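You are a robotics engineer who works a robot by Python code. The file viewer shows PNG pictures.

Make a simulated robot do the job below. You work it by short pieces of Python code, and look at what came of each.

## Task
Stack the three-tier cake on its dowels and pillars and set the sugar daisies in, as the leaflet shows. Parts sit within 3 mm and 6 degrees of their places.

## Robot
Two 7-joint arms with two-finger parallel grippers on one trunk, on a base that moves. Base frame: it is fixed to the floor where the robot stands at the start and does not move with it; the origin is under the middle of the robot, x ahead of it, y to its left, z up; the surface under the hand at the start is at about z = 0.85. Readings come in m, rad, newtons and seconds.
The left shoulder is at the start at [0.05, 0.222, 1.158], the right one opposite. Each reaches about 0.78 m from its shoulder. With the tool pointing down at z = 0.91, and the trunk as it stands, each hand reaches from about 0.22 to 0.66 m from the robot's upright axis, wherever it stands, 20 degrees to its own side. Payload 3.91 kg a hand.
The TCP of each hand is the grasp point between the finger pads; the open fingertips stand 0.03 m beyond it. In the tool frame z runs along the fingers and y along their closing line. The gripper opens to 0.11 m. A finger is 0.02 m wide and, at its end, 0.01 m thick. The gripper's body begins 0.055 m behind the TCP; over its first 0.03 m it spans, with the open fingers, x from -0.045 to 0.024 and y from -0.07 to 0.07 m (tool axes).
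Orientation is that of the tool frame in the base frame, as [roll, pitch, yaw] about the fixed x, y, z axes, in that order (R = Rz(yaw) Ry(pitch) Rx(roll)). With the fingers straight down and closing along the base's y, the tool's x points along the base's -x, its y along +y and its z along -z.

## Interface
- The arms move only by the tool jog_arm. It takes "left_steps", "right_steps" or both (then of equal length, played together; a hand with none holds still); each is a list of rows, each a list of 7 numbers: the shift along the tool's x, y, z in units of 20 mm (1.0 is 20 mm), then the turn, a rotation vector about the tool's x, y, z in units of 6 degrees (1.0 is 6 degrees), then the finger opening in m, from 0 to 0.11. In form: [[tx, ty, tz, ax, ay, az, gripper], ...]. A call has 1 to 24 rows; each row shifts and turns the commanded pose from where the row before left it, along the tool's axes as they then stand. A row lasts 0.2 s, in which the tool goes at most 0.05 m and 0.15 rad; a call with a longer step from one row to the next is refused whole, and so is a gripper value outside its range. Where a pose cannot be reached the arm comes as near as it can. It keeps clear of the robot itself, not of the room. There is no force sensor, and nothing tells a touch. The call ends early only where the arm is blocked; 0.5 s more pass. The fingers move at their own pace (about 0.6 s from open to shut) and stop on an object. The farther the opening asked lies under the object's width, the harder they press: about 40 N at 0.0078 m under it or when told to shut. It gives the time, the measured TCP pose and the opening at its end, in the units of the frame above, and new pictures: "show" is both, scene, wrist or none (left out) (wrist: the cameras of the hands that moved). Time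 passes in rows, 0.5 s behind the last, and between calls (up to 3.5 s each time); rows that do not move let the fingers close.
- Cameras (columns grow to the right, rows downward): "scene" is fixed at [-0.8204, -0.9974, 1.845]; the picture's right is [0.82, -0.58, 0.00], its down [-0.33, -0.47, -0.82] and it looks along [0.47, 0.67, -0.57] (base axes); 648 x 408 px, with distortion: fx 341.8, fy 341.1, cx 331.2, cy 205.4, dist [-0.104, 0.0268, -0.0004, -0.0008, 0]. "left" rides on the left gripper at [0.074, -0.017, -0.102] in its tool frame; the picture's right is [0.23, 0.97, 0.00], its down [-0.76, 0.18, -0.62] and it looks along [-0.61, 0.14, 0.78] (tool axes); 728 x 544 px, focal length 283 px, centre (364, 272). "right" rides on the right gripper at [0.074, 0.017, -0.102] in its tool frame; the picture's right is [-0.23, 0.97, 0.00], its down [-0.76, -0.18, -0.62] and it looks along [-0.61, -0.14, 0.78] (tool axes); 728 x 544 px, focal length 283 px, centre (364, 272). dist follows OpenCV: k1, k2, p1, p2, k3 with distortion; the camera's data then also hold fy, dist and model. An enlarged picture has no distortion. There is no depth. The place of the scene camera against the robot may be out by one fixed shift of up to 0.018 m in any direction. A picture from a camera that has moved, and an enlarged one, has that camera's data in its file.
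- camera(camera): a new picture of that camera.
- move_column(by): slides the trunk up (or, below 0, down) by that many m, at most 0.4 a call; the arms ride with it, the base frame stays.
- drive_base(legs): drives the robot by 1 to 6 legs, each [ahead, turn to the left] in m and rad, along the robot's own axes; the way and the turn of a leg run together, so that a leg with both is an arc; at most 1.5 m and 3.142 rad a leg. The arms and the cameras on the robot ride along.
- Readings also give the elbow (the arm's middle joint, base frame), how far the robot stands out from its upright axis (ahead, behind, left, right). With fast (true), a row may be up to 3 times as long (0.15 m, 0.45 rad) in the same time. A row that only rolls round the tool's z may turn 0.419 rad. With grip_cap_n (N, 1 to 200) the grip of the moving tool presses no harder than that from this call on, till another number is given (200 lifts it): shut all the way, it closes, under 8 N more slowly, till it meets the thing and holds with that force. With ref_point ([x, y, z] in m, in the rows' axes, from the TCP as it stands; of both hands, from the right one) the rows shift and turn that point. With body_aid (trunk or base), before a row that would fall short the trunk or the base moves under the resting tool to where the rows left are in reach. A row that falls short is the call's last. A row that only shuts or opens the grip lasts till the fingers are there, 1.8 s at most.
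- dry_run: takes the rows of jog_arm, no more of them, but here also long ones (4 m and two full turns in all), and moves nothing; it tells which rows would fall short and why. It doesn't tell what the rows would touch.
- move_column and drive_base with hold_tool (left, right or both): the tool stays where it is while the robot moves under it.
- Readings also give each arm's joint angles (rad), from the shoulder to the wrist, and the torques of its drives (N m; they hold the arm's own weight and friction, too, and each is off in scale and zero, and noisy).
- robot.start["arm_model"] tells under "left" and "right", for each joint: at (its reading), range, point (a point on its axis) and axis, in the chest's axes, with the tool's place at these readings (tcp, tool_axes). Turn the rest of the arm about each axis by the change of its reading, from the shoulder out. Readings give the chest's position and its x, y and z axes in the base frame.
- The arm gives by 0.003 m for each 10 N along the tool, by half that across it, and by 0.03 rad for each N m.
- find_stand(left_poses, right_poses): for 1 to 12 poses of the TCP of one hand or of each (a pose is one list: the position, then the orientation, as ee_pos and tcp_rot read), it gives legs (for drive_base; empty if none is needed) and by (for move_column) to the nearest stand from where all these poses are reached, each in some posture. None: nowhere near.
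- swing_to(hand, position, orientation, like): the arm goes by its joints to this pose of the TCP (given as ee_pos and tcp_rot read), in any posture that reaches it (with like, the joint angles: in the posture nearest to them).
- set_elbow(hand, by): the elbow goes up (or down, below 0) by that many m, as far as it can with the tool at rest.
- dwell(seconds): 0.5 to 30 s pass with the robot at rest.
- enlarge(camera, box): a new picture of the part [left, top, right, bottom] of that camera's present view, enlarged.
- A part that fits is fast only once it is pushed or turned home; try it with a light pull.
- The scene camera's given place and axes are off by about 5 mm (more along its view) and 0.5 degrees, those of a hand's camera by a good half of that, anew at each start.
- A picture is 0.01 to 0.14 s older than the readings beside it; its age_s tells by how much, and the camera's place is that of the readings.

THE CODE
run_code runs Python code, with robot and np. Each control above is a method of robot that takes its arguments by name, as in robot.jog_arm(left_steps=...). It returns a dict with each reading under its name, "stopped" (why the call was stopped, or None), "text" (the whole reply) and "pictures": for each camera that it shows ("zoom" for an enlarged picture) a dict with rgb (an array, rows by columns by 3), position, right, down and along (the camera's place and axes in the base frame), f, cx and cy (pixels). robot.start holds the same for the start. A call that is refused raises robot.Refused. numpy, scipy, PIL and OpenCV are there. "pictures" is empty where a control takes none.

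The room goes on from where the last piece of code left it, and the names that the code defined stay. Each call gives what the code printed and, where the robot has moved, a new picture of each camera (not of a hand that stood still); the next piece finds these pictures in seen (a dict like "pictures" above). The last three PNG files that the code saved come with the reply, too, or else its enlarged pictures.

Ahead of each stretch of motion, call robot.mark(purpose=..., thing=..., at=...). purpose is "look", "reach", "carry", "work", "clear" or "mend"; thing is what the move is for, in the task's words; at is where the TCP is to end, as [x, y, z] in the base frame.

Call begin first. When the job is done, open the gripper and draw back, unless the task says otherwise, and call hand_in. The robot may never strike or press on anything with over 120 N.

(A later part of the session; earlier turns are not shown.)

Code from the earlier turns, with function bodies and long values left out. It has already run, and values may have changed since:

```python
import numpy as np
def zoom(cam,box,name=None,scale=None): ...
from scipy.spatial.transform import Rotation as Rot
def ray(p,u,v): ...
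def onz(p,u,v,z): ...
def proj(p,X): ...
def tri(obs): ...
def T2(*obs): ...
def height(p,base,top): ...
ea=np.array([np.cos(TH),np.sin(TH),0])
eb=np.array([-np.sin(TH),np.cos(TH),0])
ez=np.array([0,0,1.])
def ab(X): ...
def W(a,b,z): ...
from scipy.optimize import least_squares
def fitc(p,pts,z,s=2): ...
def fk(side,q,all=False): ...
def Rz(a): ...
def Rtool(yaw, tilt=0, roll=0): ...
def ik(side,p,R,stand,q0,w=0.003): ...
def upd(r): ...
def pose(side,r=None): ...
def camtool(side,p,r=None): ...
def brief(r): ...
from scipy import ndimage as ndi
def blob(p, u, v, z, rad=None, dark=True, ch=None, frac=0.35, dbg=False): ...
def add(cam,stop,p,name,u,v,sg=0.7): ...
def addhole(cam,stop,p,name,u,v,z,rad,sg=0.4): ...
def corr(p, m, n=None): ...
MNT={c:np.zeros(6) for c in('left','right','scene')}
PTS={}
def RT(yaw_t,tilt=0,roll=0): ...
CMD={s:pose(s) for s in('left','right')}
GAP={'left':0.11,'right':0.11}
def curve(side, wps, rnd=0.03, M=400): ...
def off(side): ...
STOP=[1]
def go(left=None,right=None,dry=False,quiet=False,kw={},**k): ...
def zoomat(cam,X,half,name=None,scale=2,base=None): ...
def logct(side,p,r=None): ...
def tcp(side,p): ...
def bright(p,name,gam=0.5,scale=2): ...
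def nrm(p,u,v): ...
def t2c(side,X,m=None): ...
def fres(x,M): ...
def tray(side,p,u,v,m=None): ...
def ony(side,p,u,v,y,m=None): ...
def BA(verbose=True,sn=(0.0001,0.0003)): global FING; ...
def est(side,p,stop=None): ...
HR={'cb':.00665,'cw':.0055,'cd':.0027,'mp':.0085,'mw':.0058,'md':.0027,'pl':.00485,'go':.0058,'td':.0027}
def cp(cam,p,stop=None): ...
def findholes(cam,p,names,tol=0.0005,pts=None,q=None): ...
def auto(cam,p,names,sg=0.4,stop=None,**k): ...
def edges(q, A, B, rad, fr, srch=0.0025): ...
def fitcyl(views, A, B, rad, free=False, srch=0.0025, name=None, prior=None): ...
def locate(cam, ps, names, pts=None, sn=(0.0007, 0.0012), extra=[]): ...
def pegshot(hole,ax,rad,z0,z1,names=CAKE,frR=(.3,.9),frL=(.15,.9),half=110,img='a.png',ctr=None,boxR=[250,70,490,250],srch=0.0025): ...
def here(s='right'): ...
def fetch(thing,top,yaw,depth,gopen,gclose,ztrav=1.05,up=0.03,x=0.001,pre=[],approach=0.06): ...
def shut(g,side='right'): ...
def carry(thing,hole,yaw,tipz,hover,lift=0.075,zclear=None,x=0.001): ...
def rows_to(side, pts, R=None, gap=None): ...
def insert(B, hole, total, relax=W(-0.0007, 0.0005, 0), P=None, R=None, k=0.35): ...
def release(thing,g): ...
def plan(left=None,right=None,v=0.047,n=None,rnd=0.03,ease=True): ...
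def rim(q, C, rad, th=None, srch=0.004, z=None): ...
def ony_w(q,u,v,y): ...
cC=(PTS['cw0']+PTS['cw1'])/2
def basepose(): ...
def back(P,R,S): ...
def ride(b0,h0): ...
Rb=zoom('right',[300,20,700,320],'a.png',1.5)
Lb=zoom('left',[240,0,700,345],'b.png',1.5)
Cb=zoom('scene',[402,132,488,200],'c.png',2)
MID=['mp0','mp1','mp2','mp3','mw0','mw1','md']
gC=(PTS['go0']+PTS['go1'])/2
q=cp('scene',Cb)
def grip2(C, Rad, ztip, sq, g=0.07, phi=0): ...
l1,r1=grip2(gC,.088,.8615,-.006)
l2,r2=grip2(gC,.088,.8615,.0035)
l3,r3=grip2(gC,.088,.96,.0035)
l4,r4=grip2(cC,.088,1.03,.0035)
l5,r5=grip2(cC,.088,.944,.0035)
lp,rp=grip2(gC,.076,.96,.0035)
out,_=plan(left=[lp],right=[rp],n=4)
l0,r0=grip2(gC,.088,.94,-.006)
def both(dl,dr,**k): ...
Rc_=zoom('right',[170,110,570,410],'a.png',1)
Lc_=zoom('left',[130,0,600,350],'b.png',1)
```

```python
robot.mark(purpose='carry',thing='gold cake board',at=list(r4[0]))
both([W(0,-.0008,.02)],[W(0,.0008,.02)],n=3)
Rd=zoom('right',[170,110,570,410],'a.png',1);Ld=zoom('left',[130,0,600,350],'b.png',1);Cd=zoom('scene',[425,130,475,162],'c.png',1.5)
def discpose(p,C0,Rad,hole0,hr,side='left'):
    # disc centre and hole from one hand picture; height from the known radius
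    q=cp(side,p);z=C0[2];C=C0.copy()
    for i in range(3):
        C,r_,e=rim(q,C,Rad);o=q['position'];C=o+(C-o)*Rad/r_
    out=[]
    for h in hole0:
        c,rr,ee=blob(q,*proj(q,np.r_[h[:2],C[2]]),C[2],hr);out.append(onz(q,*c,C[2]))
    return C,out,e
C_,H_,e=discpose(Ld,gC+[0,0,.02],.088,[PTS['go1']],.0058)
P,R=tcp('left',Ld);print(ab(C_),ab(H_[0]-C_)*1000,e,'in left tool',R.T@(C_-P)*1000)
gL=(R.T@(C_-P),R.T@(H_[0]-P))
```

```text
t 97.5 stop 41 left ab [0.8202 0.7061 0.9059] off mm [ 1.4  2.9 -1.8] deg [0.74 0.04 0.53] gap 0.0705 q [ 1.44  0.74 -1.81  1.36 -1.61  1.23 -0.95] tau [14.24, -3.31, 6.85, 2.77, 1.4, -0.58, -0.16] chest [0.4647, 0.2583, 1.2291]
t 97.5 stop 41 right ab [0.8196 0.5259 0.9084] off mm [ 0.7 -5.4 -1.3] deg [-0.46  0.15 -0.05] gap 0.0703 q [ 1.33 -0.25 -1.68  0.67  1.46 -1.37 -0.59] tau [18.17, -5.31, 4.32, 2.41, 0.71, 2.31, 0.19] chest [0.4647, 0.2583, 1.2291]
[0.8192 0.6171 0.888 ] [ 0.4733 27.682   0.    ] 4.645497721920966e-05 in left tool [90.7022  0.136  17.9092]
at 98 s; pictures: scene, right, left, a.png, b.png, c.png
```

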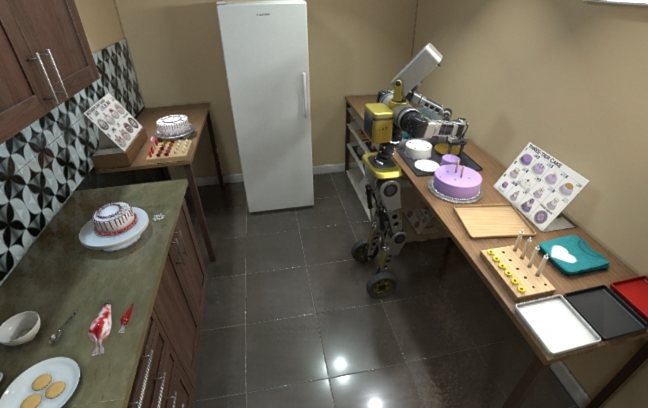

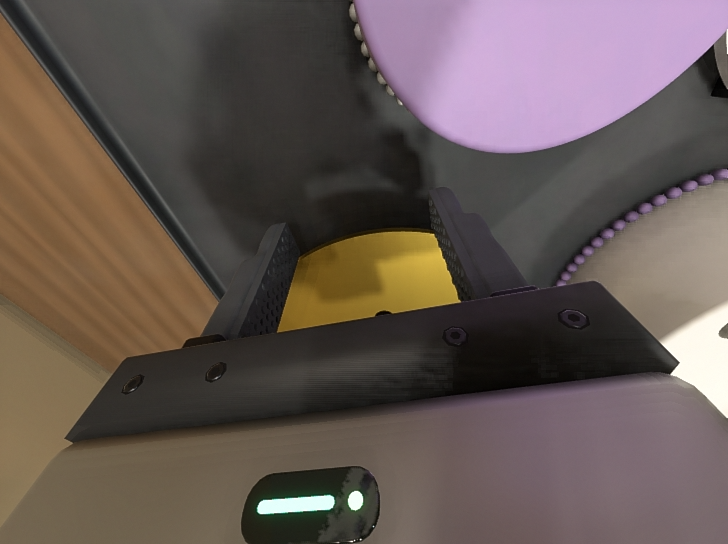

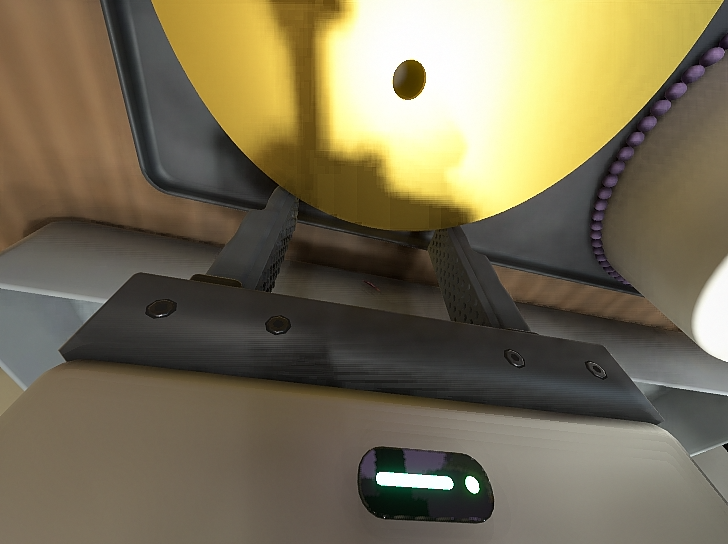

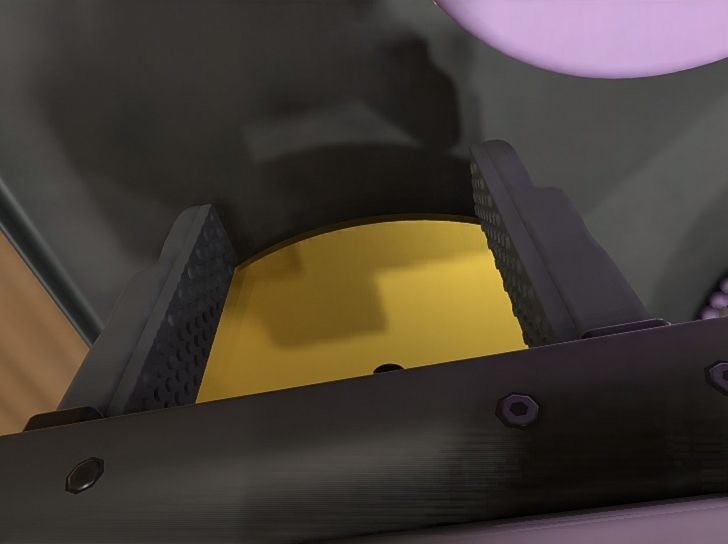

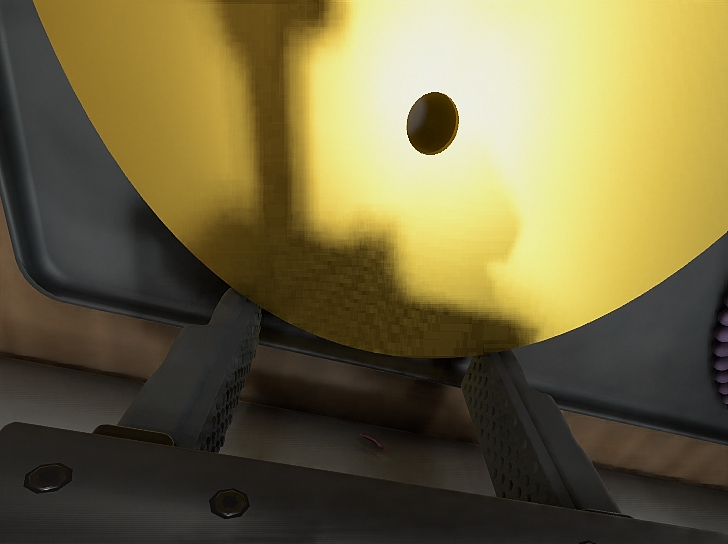

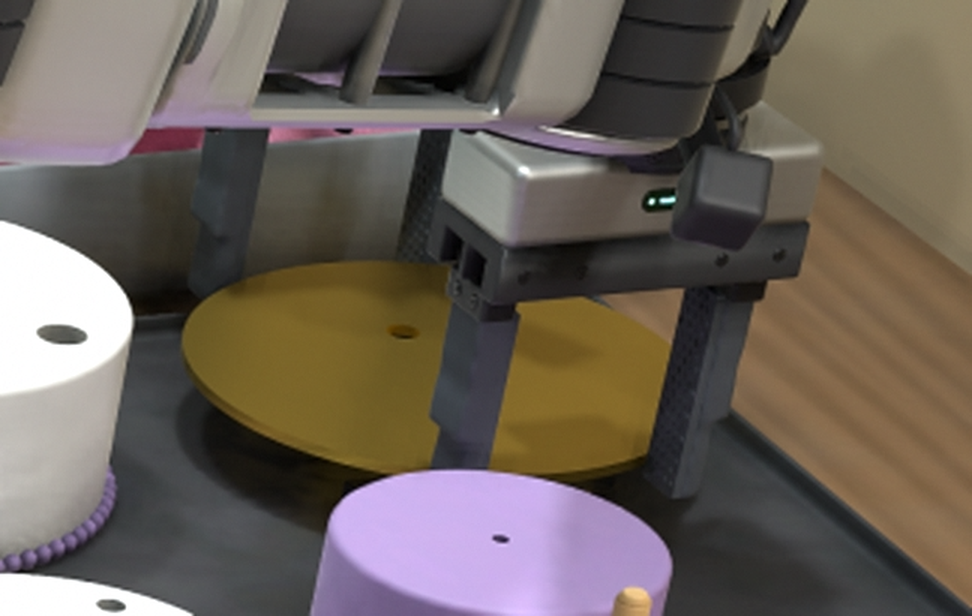

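```python
def rigid(C,pts,rots=None,sq=None,dry=False):
    # one row per point: the held part's centre C goes to pts[i], turned by rotvec rots[i] (base axes); sq[i]: extra squeeze per hand
    n=len(pts);rots=rots if rots is not None else [np.zeros(3)]*n;sq=sq if sq is not None else [0]*n
    e=here('left')-here('right');e[2]=0;e/=np.linalg.norm(e);out={};end={}
    for s,sg in(('left',-1),('right',1)):
        p0,R0=CMD[s];p,R=p0,R0;rows=[]
        for X,rv,q_ in zip(pts,rots,sq):
            Q=Rot.from_rotvec(rv).as_matrix();p2=X+Q@(p0+sg*q_*e-C);R2=Q@R0
            rows.append([float(x) for x in np.r_[R.T@(p2-p)/0.02,Rot.from_matrix(R.T@R2).as_rotvec()/np.radians(6),GAP[s]]]);p,R=p2,R2
        out[s+'_steps']=rows;end[s]=(p,R)
    if dry: print(n,robot.dry_run(**out)['text']);return
    r=upd(robot.jog_arm(**out));STOP[0]+=1
    for s in end: CMD[s]=end[s]
    if r['stopped']: print(r['text']);raise RuntimeError('stopped')
    for s in end:
        o=off(s);print('t %.1f stop %d'%(r['t'],STOP[0]),s,'ab',ab(pose(s)[0]),'off',o[0].round(1),o[1].round(2),'q',np.round(r[s+'_joint angles'],2),'tau',r[s+'_joint torques'])
def objpath(P,n,rnd=0.04):
    P=np.array(P);d=np.linalg.norm(np.diff(P,axis=0),axis=1);s=np.r_[0,np.cumsum(d)];t=np.linspace(0,s[-1],600)
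    X=np.stack([np.interp(t,s,P[:,i]) for i in range(3)],-1);k=int(rnd/(t[1]-t[0]))
    X=ndi.uniform_filter1d(np.r_[2*X[0]-X[k:0:-1],X,2*X[-1]-X[-2:-k-2:-1]],2*k+1,axis=0)[k:-k]
    w=np.ones(n);w[:3]=[.3,.6,.85];w[-5:]=[.88,.7,.5,.3,.1];u=np.cumsum(w)/w.sum()
    return [np.array([np.interp(x*t[-1],t,X[:,i]) for i in range(3)]) for x in u],u
DT=W(.6467,.1896,1.0125)
pts,u=objpath([C_,C_+[0,0,.085],W(.74,.43,1.045),W(.6467,.21,1.05),DT+[0,0,.035],DT+[0,0,.013]],23,0.022)
rots=[np.radians(1.1)*x*ez for x in u]
rigid(C_,pts,rots,dry=True);print(np.linalg.norm(np.diff(pts,axis=0),axis=1).max())
```

```text
23 every row is in reach
0.030274712904278477
at 98 s; pictures: scene
```

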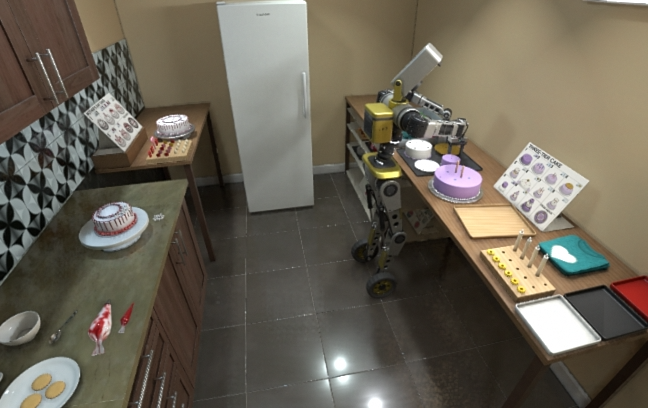

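```python
rigid(C_,pts,rots)
Re=zoom('right',[150,20,590,350],'a.png',1.5);Le=zoom('left',[130,0,600,350]);Le2=zoom('left',[345,35,475,132],'b.png',1);Ce=zoom('scene',[425,145,495,200],'c.png',2)
```

```text
t 102.4 stop 42 left ab [0.6472 0.2787 1.0441] off [ 2.6  3.1 -1.1] [0.85 0.45 0.35] q [ 1.69 -0.25 -1.66  1.42 -1.43  1.48  0.08] tau [11.38, -2.97, 8.24, -0.61, -0.23, -2.24, -0.08]
t 102.4 stop 42 right ab [0.6494 0.0995 1.0478] off [ 1.3 -4.2  0.6] [-0.74 -0.05 -0.4 ] q [ 1.5   1.47 -1.47  2.23  1.58 -1.61 -0.8 ] tau [6.88, -3.59, 4.33, 2.42, 1.87, 2.48, -0.07]
at 102 s; pictures: scene, right, left, a.png, b.png, c.png
```

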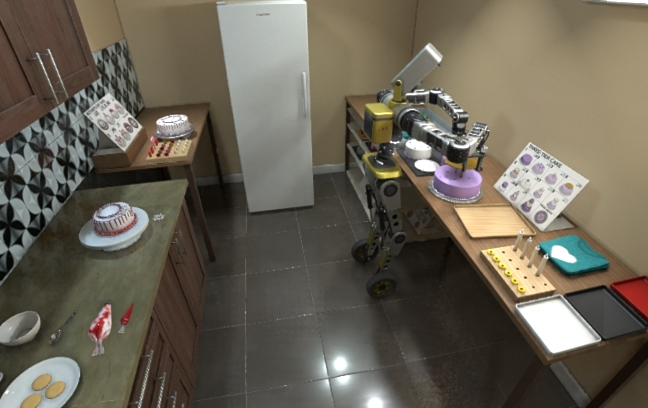

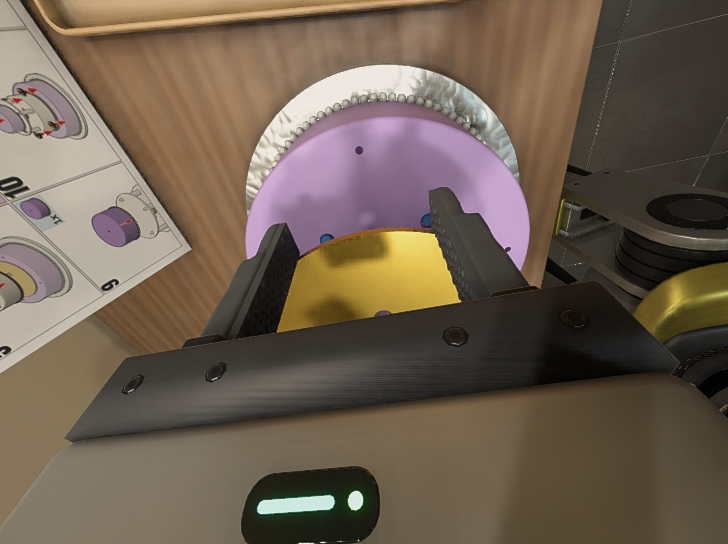

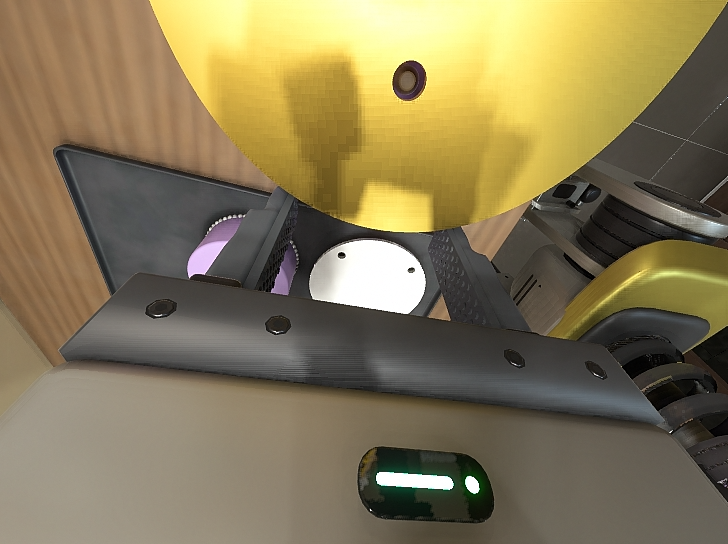

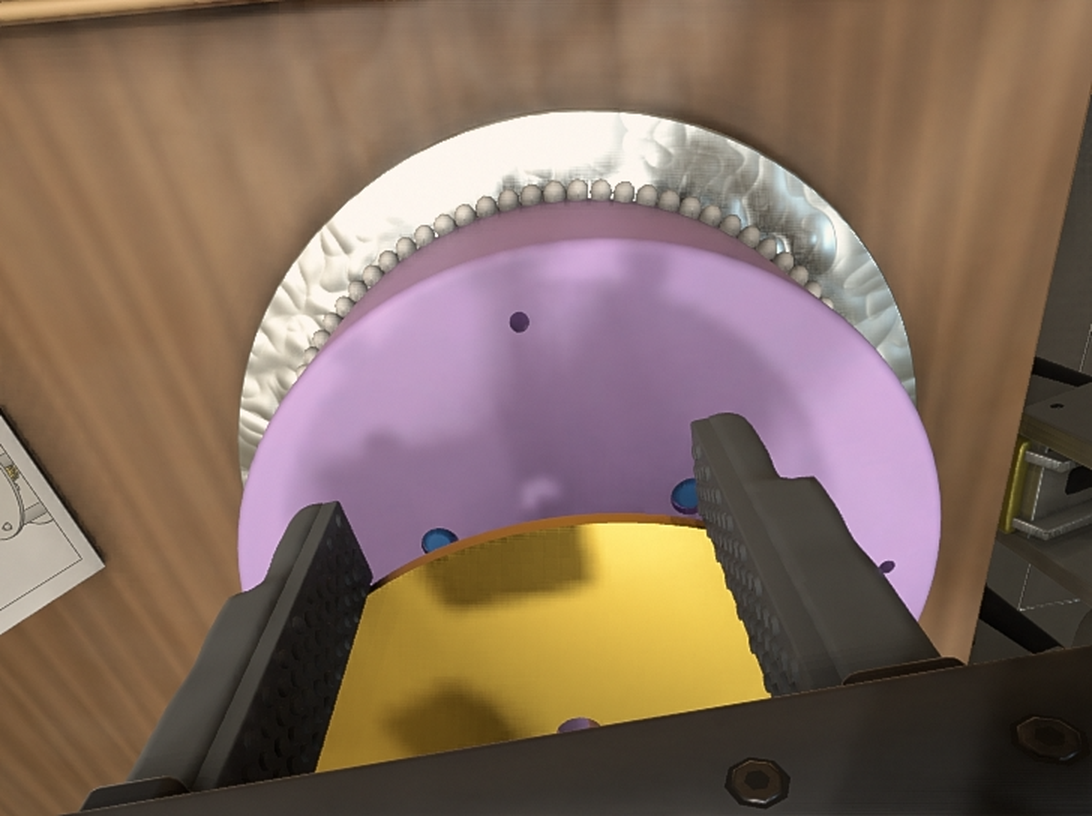

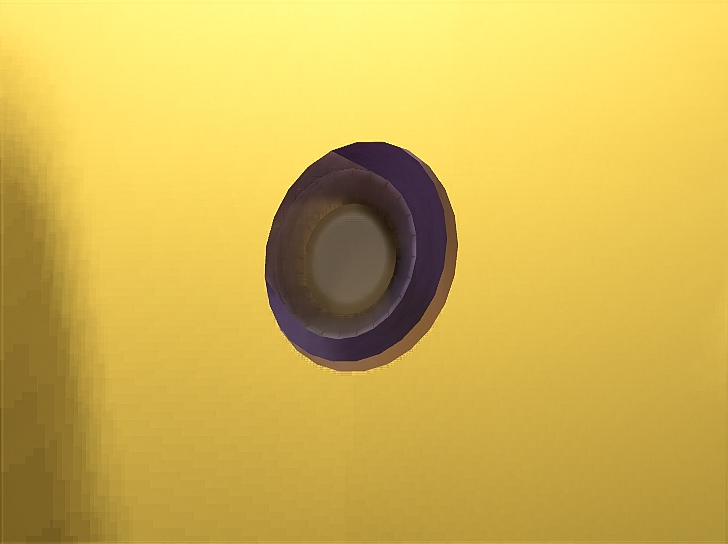

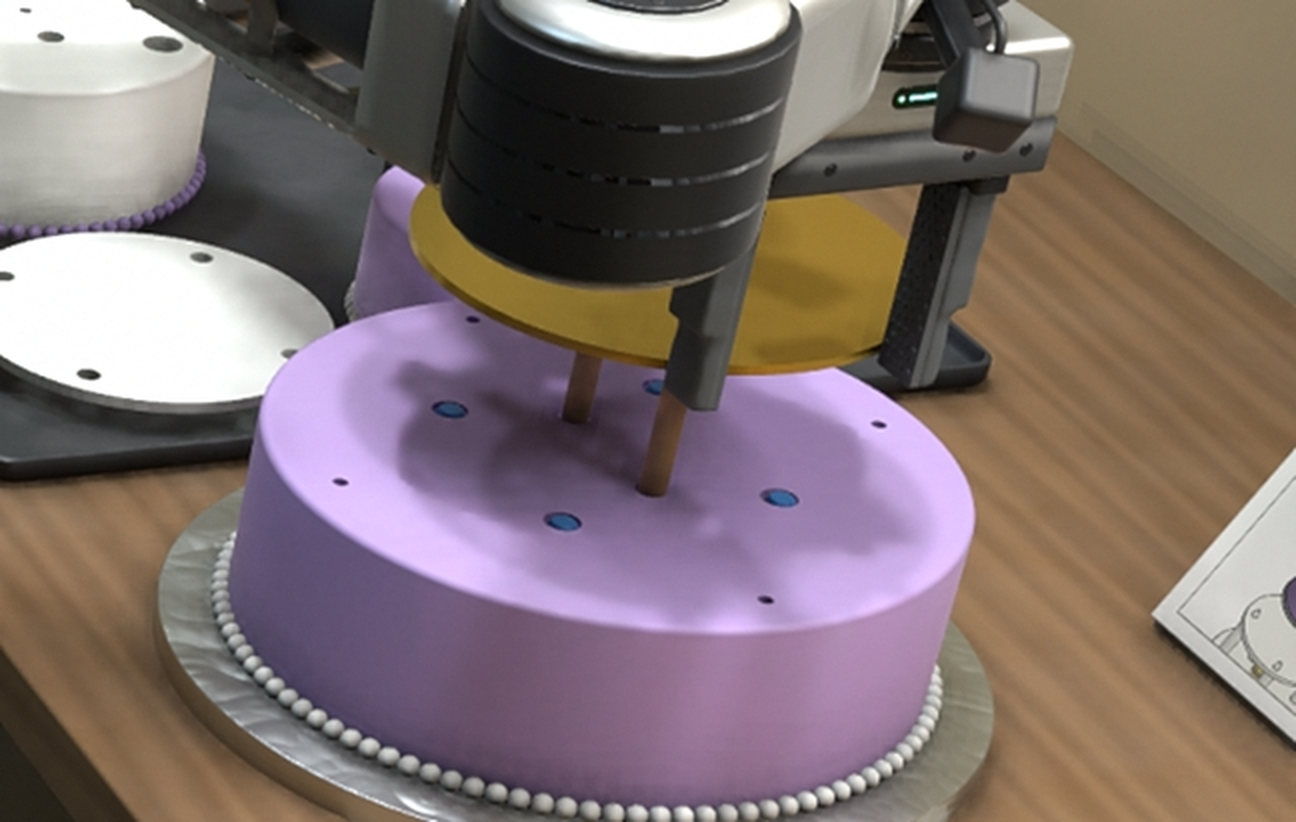

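```python
P,R=tcp('left',Le)
C_,H_,e=discpose(Le,P+R@gL[0],.088,[P+R@gL[1]],.0058)
d1=onz(cp('left',Le2),352,258,1.0125)
print('disc',ab(C_),'hole dir',ab(H_[0]-C_)*1000,'dowel1',ab(d1),'hole-dowel',ab(H_[0]-d1)*1000,'in tool',R.T@(C_-P)*1000)
Pr,Rr=tcp('right',Re);print('hands',ab(P),ab(Pr),'line deg',np.degrees(np.arctan2(*ab(P-Pr)[:2])))
q=cp('right',Re);c,r_,e=blob(q,*proj(q,PTS['cd3']),.9425,.0027);print('cd3 seen - known',ab(onz(q,*c,.9425)-PTS['cd3'])*1000)
print('hole0 est',ab(2*C_-H_[0]))
```

```text
disc [0.6485 0.1891 1.0266] hole dir [ 0.4169 28.0389  0.    ] dowel1 [0.6473 0.2179 1.0125] hole-dowel [ 1.633  -0.7891 14.1208] in tool [90.8344  0.5112 16.5281]
hands [0.6469 0.2796 1.0445] [0.6485 0.1    1.0458] line deg -0.5240731585969229
cd3 seen - known [-0.7991  0.024   0.0012]
hole0 est [0.6481 0.161  1.0266]
at 102 s; pictures: none, as the robot has not moved
```

```python
dv=W(-.0013,.0006,0);rv=np.radians(.5)*ez
rigid(C_,[C_+dv-[0,0,z] for z in(.005,.009,.014,.022)],[rv]*4)
Lf=zoom('left',[130,0,600,350],'a.png',1);Rf=zoom('right',[170,110,570,410],'b.png',1)
P,R=tcp('left',Lf);C_,_,e=discpose(Lf,P+R@gL[0],.088,[],.0058);print(ab(C_),R.T@(C_-P)*1000,ab(P),ab(tcp('right',Rf)[0]))
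```

```text
t 103.7 stop 43 left ab [0.645  0.2778 1.0206] off [ 2.5  1.6 -2.6] [0.74 0.17 0.47] q [ 1.65 -0.26 -1.7   1.42 -1.47  1.44  0.11] tau [11.67, -3.23, 8.64, -1.01, -0.24, -2.32, -0.1]
t 103.7 stop 43 right ab [0.6508 0.0989 1.025 ] off [ 3.2 -5.5 -0.2] [-0.97 -0.06 -0.33] q [ 1.45  1.47 -1.5   2.23  1.52 -1.55 -0.8 ] tau [6.94, -3.02, 4.52, 3.85, 2.11, 2.47, -0.01]
[0.648  0.1898 1.0026] [91.0318  0.584  15.9895] [0.6457 0.2806 1.0199] [0.6499 0.0988 1.0239]
at 104 s; pictures: scene, right, left, a.png, b.png
```

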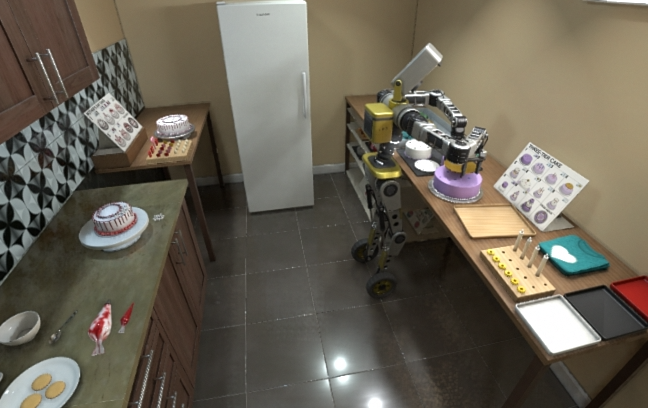

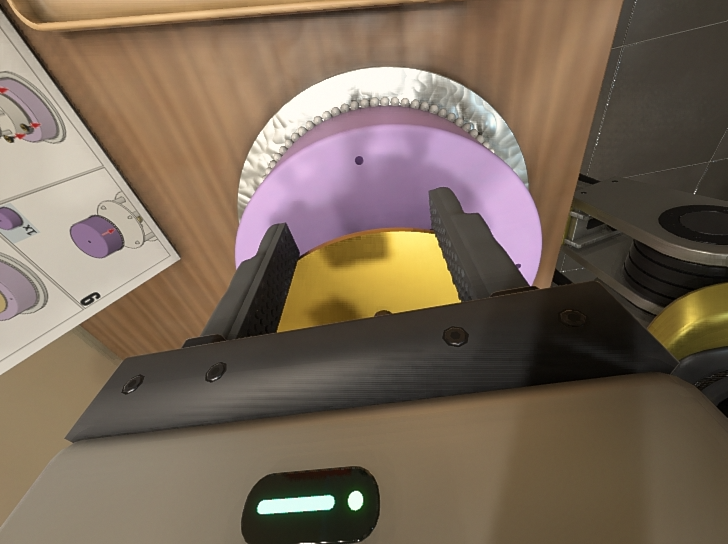

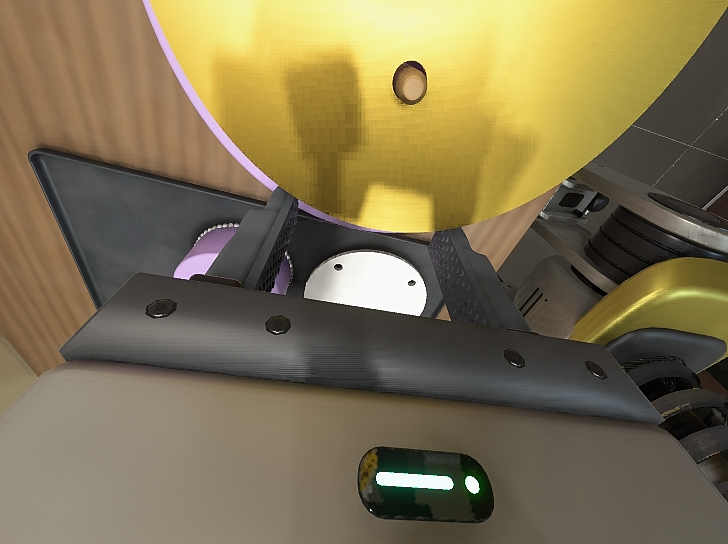

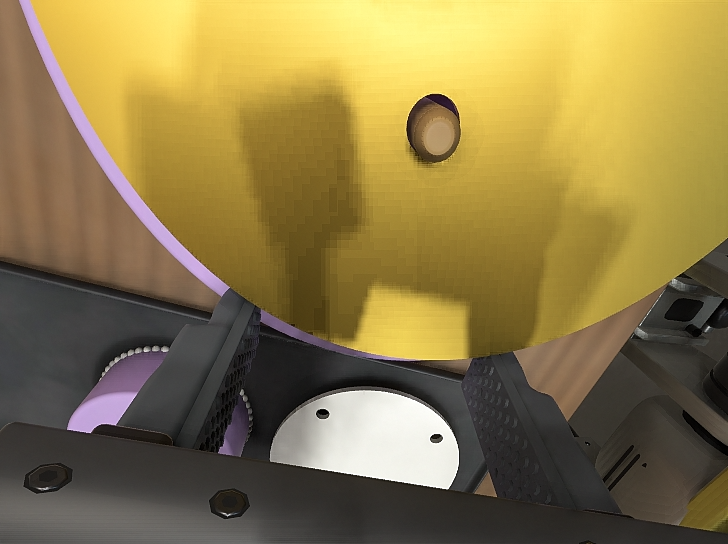

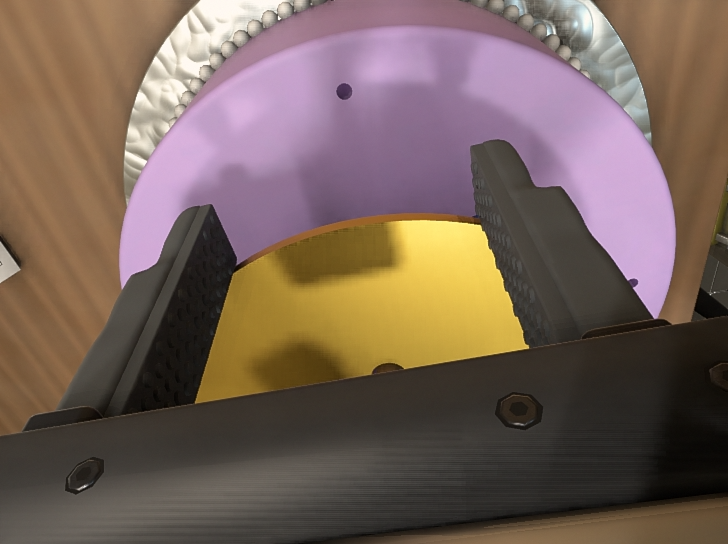

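```python
dv=W(-.0008,0,0);rv=np.radians(.9)*ea
zs=[.008,.022,.036,.044,.0475]
rigid(C_,[C_+dv-[0,0,z] for z in zs],[rv*z/zs[-1] for z in zs])
robot.mark(purpose='clear',thing='gold cake board',at=list(here('right')-0.012*eb))
both([W(0,.012,0)],[W(0,-.012,0)],n=3)
Lf=zoom('left',[130,0,600,350],'a.png',1);Rf=zoom('right',[170,110,570,410],'b.png',1);Ce=zoom('scene',[425,150,495,200],'c.png',2)
C_,_,e=discpose(Lf,np.r_[cC[:2],.9465],.088,[],.0058);print(ab(C_),ab(cC),e)
```

```text
t 105.1 stop 44 left ab [0.6451 0.2783 0.9753] off [ 3.4  2.4 -1.8] [0.82 0.03 0.41] q [ 1.58 -0.29 -1.79  1.39 -1.52  1.38  0.11] tau [11.01, -3.8, 8.89, -0.18, -0.26, -2.19, -0.08]
t 105.1 stop 44 right ab [0.6484 0.0991 0.9761] off [ 1.6 -4.9 -0.3] [-1.36  0.14 -0.27] q [ 1.34  1.46 -1.57  2.2   1.41 -1.41 -0.8 ] tau [7.16, -2.55, 4.6, 4.1, 1.93, 2.51, -0.14]
t 106.2 stop 45 left ab [0.6448 0.2861 0.9748] off mm [ 3.  -1.7 -2.3] deg [-0.09 -0.24  0.18] gap 0.0701 q [ 1.58 -0.25 -1.79  1.44 -1.53  1.37  0.12] tau [12.12, 0.41, 5.59, -0.07, -0.02, -0.01, -0.01] chest [0.4647, 0.2583, 1.229]
t 106.2 stop 45 right ab [0.6475 0.0921 0.9769] off mm [0.8 0.1 0.5] deg [ 0.02 -0.07 -0.1 ] gap 0.0699 q [ 1.33  1.49 -1.56  2.19  1.43 -1.39 -0.85] tau [7.35, 1.57, 4.16, 1.0, -0.04, 0.0, -0.02] chest [0.4647, 0.2583, 1.229]
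[0.6458 0.191  0.9472] [0.647  0.1901 0.9425] 4.58600569936754e-05
at 106 s; pictures: scene, right, left, a.png, b.png, c.png
```

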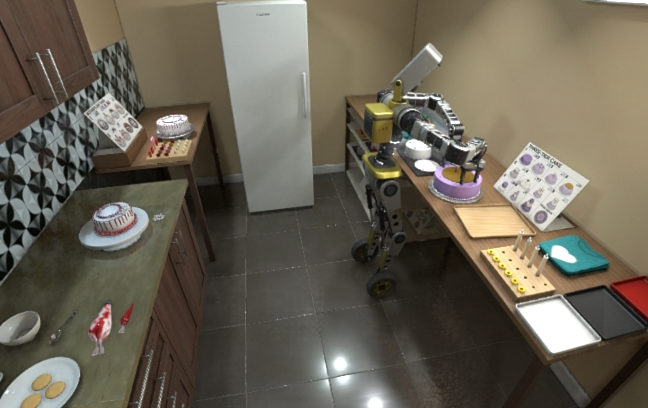

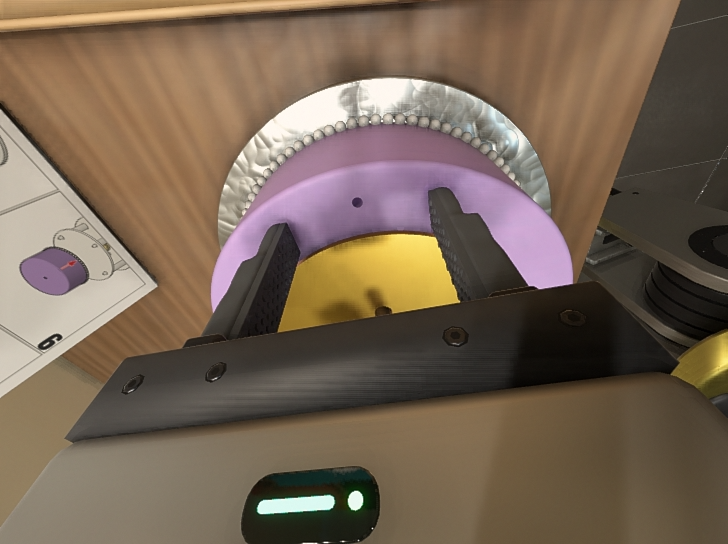

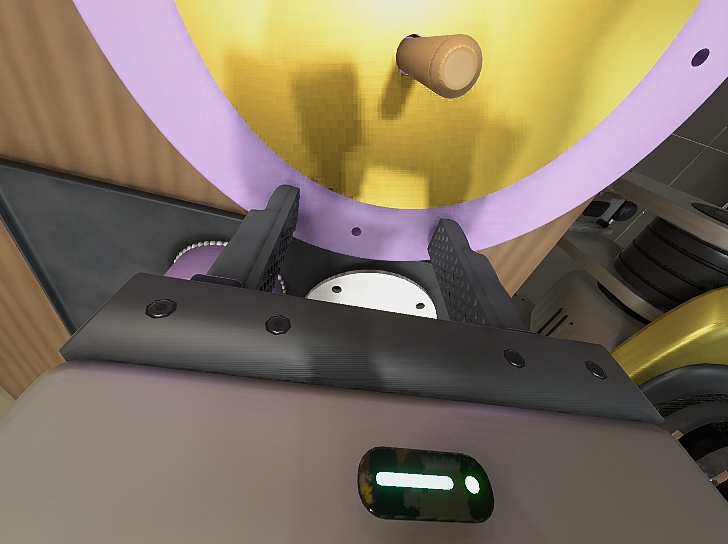

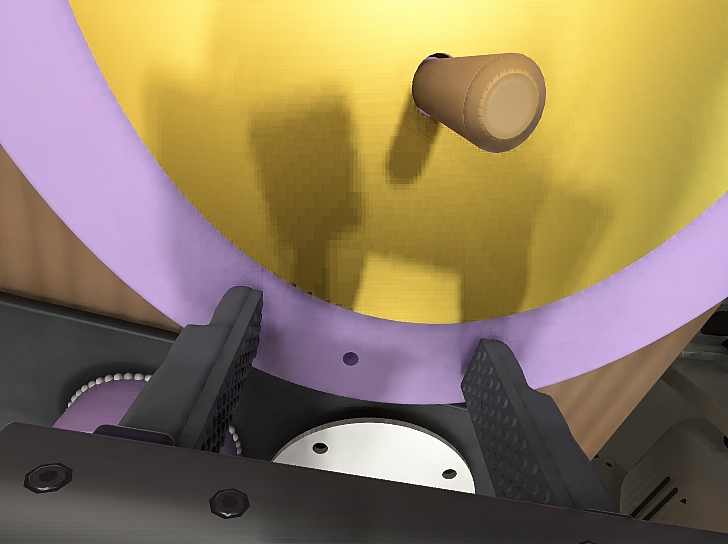

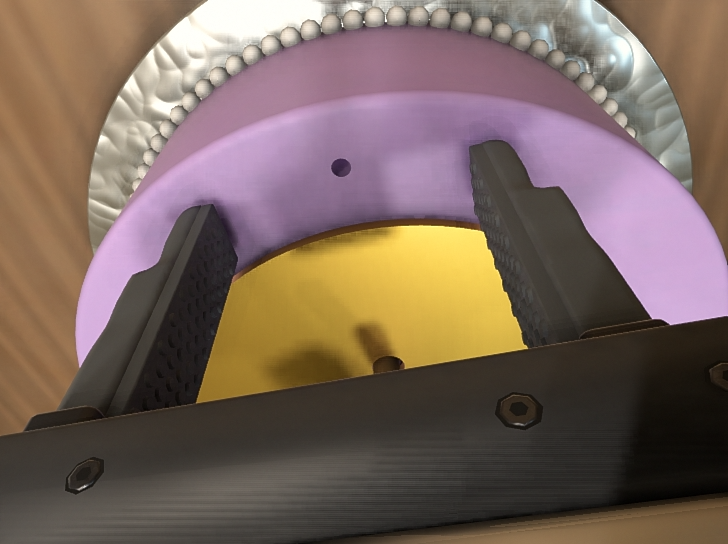

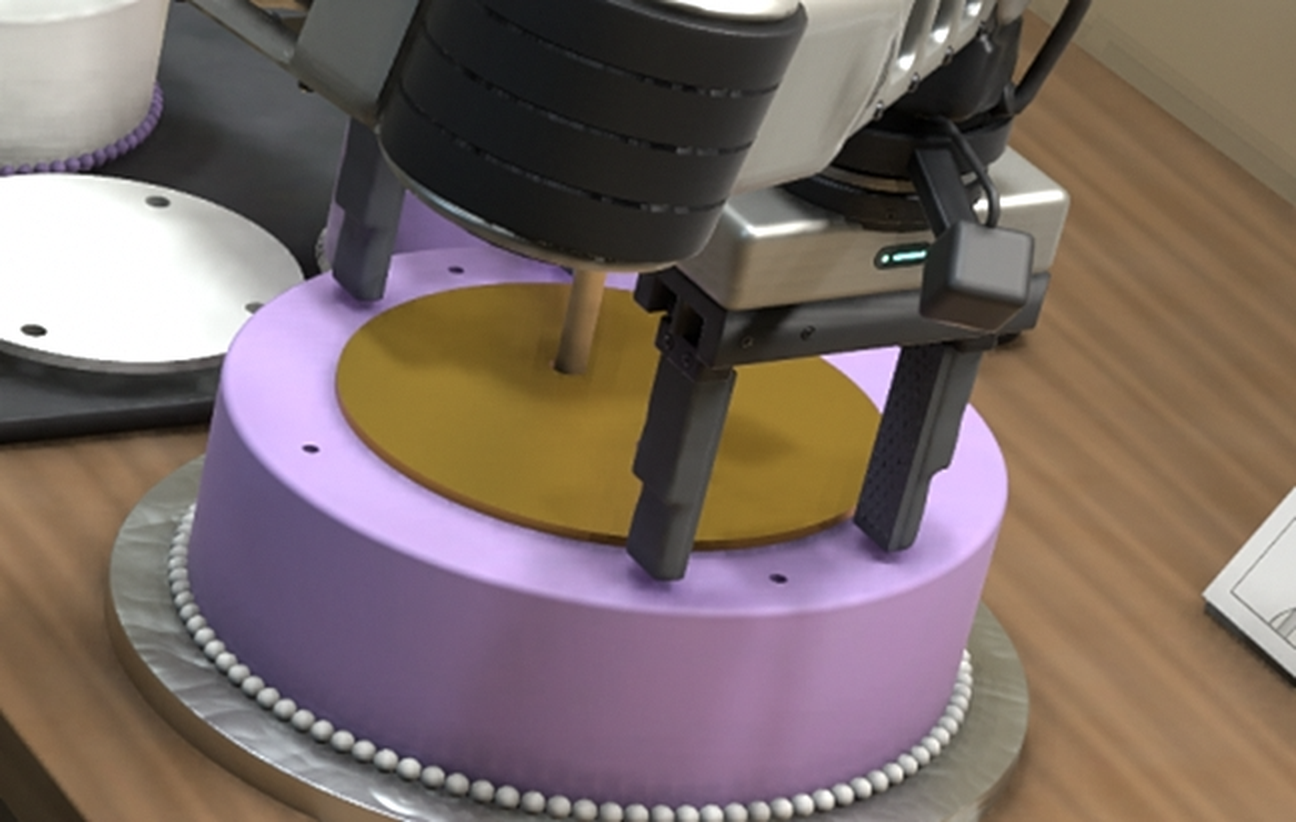

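```python
mC=PTS['md'].copy();Rm=.0825
l0,r0=grip2(mC,Rm,.96,-.009);l1,r1=grip2(mC,Rm,.875,-.007)
ol=W(-.001,0,.001);orr=W(-.001,0,0)
wl=[(here('left')+W(0,.002,.088),None),(here('left')+W(-.01,.18,.088),None),(l0[0]+ol,l0[1]),(l1[0]+ol,l1[1])]
wr=[(here('right')+W(0,-.002,.088),None),(here('right')+W(-.01,.18,.088),None),(r0[0]+orr,r0[1]),(r1[0]+orr,r1[1])]
robot.mark(purpose='reach',thing='middle tier',at=list(r1[0]))
go(left=wl,right=wr,dry=True,rnd=0.02)
go(left=wl,right=wr,rnd=0.02)
Rg_=zoom('right',[170,110,570,410],'a.png',1);Lg=zoom('left',[100,0,728,470],'b.png',1);Cg=zoom('scene',[398,128,448,170],'c.png',1.5)
h=findholes('left',Lg,MID);print(list(h))
ql,=locate('left',[Lg],MID)
for s,p in(('left',Lg),('right',Rg_)):
    P,R=est(s,p);print(s,'off',ab(P-CMD[s][0])*1000,'tier in tool',R.T@(mC-P)*1000)
```

```text
17 rows; every row is in reach
t 109.9 stop 46 left ab [0.6147 0.7295 0.9029] off mm [ 0.4 -0.3 -2.1] deg [0.06 0.09 0.12] gap 0.0701 q [ 1.52  1.3  -2.04  2.22 -1.91  1.18 -0.61] tau [6.36, -0.54, 3.87, 1.31, -0.02, -0.1, -0.05] chest [0.4647, 0.2576, 1.2255]
t 109.9 stop 46 right ab [0.616  0.5461 0.9031] off mm [ 1.7 -1.2 -0.9] deg [0.34 0.09 0.41] gap 0.0699 q [ 1.33 -0.12 -1.8   1.59  1.33 -1.38  0.21] tau [12.82, -1.54, 4.52, 1.97, -0.08, 0.02, 0.05] chest [0.4647, 0.2576, 1.2255]
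['mp1', 'mp2', 'mw1']
  left ['mp1', 'mp2', 'mw1'] noise [-0.1  0.1 -1.   0.   0.1  0. ] rms 0.17
left off [ 0.6525  0.8027 -1.213 ] tier in tool [ 92.7756  -0.3789 -20.9785]
right off [ 0.6143 -0.2717 -0.2921] tier in tool [-90.7945  -1.1861 -20.8095]
at 110 s; pictures: scene, right, left, a.png, b.png, c.png
```

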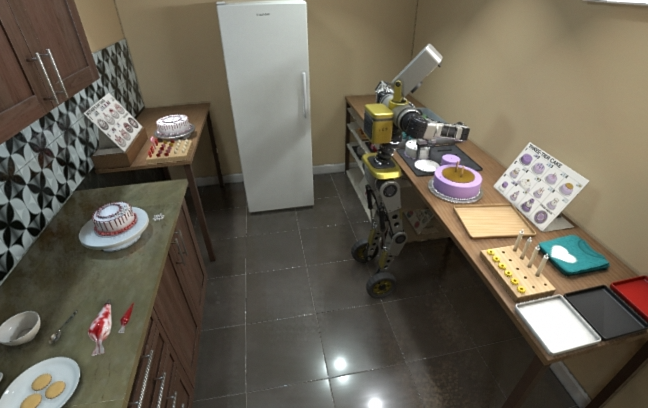

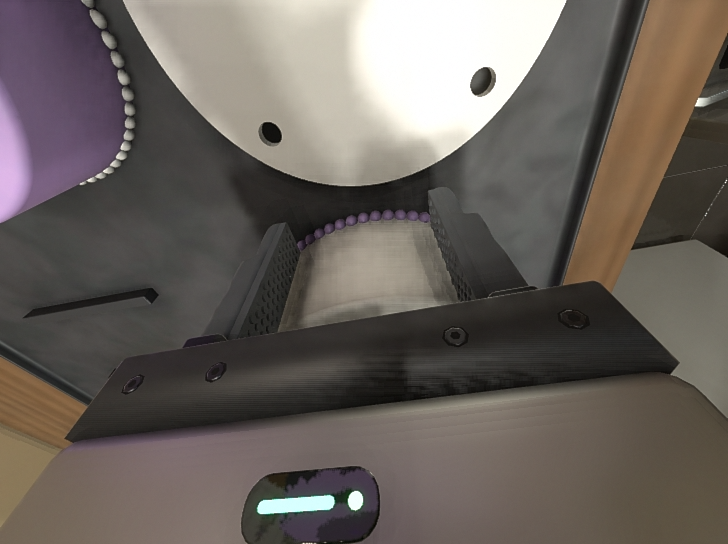

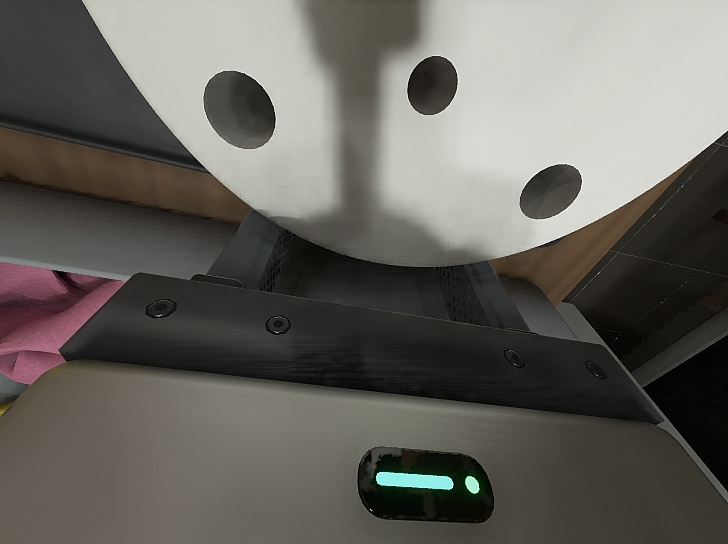

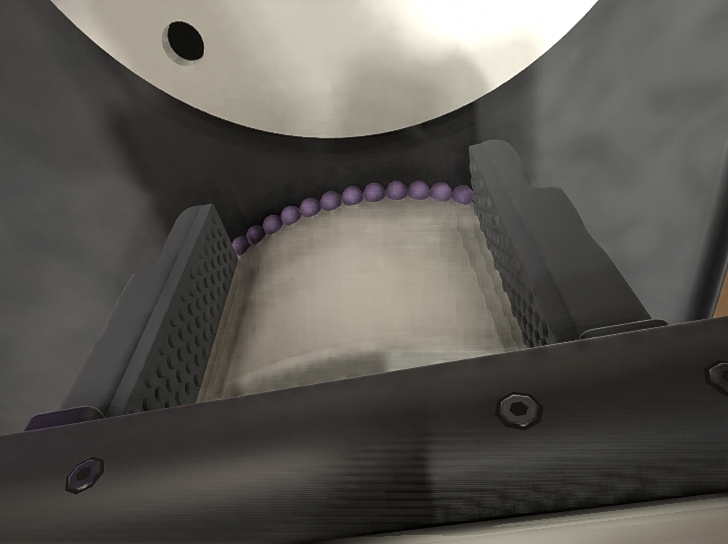

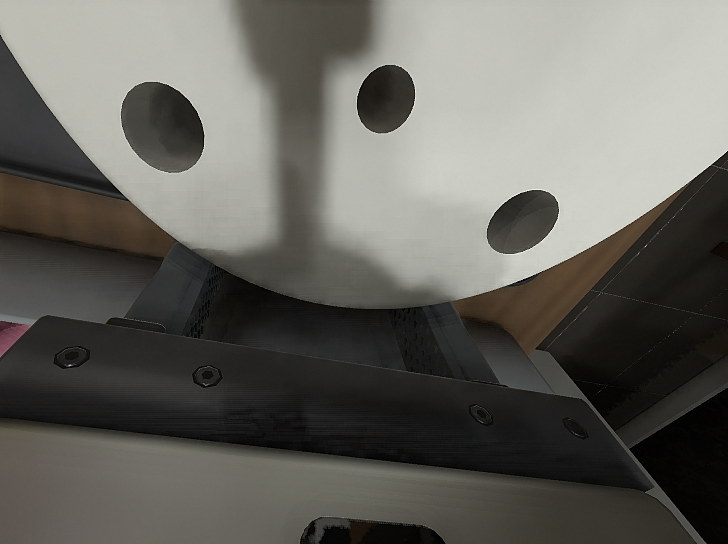

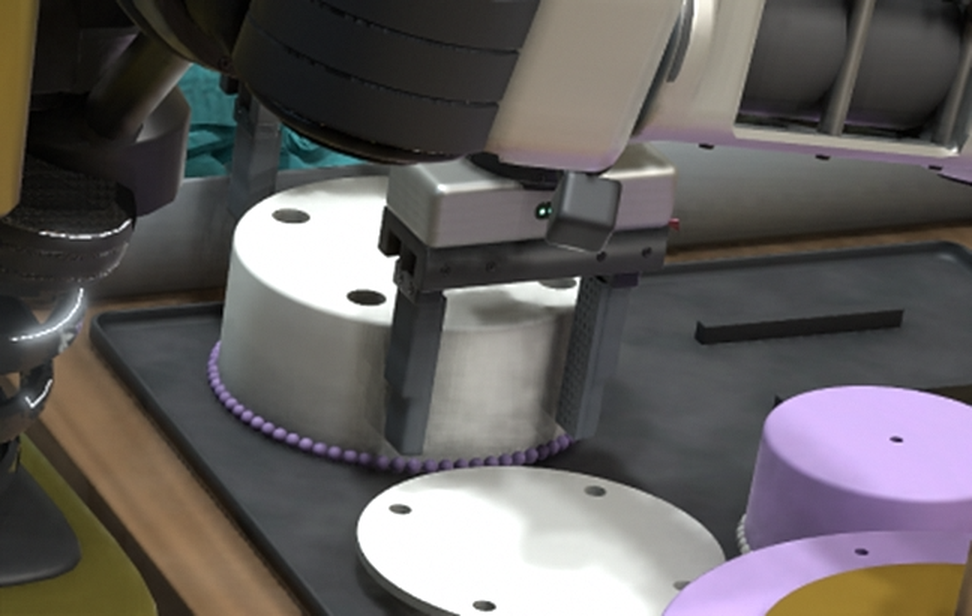

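```python
def Rv(v): return Rot.from_rotvec(v).as_matrix()
robot.mark(purpose='work',thing='middle tier',at=list(here('right')+0.016*eb))
go(left=[(here('left')+W(0,-.0165,0),Rv(-np.radians(.8)*ea)@CMD['left'][1])],right=[(here('right')+W(.0004,.016,0),Rv(np.radians(.8)*ea)@CMD['right'][1])],n=5,ease=False)
MP={n:PTS[n]-PTS['md'] for n in MID}
def partpose(cam,p,model,C0,R0=np.eye(3),names=None,tiltsig=0.02):
    # 6-dof pose of a part from its holes in one hand picture
    q=cp(cam,p);C,Rq=C0.copy(),R0.copy()
    for it in range(3):
        pts={n:C+Rq@m for n,m in model.items()};ob=[]
        for n in names or model:
            u,v=proj(q,pts[n]);H,Wd=p['rgb'].shape[:2]
            if not(15<u<Wd-15 and 15<v<H-15): continue
            c,r_,e=blob(q,u,v,pts[n][2],HR[n[:2]])
            if abs(r_-HR[n[:2]])<.0012 and e<.0002: ob.append((n,c))
        def f(x): return np.concatenate([(proj(q,x[:3]+Rv(x[3:])@R0@model[n])-c)/0.3 for n,c in ob]+[x[3:5]/tiltsig,(x[:3]-C0)/0.02,x[5:]/0.2])
        s=least_squares(f,np.r_[C,0,0,0],x_scale=1e-3);C=s.x[:3];Rq=Rv(s.x[3:])@R0
    print(' ',[n for n,_ in ob],'centre',ab(C),'rot deg',np.degrees(ab(Rot.from_matrix(Rq).as_rotvec())).round(2),'res',np.abs(s.fun[:2*len(ob)]).max().round(2))
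    return C,Rq
Lg=zoom('left',[160,0,660,375]);C_,R_=partpose('left',Lg,MP,mC);P,R=tcp('left',Lg);print('in tool',R.T@(C_-P)*1000)
robot.mark(purpose='carry',thing='middle tier',at=list(grip2(cC,Rm,1.04,0)[1][0]))
rigid(C_,[C_+[0,0,z] for z in(.004,.011,.016)])
Lg=zoom('left',[160,0,660,375],'b.png',1);P,R2_=tcp('left',Lg);C_,R_=partpose('left',Lg,MP,C_+[0,0,.013]);print('in tool',R2_.T@(C_-P)*1000)
Cg=zoom('scene',[398,128,448,170],'c.png',1.5)
```

```text
t 111.2 stop 47 left ab [0.6159 0.7219 0.9036] off mm [ 1.6  8.7 -1.4] deg [0.86 0.21 0.41] gap 0.0704 q [ 1.51  1.28 -2.03  2.22 -1.92  1.18 -0.58] tau [5.59, -7.44, 6.05, 9.68, 2.99, -3.95, 0.08] chest [0.4641, 0.2587, 1.2261]
t 111.2 stop 47 right ab [0.6159 0.5529 0.9037] off mm [  1.2 -10.4  -0.3] deg [-0.74  0.03  0.18] gap 0.0707 q [ 1.33 -0.14 -1.79  1.56  1.33 -1.39  0.2 ] tau [12.73, -10.0, 10.0, 0.4, -1.56, 7.54, 0.41] chest [0.4641, 0.2587, 1.2261]
  ['mp1', 'mp2', 'mw1'] centre [0.6158 0.637  0.9232] rot deg [-0.07  0.08  0.07] res 0.06
in tool [ 85.5313   0.0853 -21.435 ]
t 112.0 stop 48 left ab [0.6154 0.7216 0.9172] off [ 1.1  8.3 -3.8] [0.86 0.15 0.58] q [ 1.53  1.3  -2.01  2.25 -1.89  1.22 -0.58] tau [7.32, -7.84, 7.17, 10.42, 3.21, -3.99, -0.01]
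t 112.0 stop 48 right ab [0.6174 0.5525 0.9151] off [  2.7 -10.8  -4.9] [-0.86  0.14  0.53] q [ 1.35 -0.13 -1.77  1.58  1.35 -1.41  0.2 ] tau [14.7, -9.59, 11.03, 1.08, -1.51, 7.33, 0.45]
  ['mp1', 'mp2', 'mw1'] centre [0.616  0.6369 0.9369] rot deg [-0.09  0.02  0.41] res 0.07
in tool [ 85.4824   0.1135 -21.292 ]
at 112 s; pictures: scene, right, left, b.png, c.png
```

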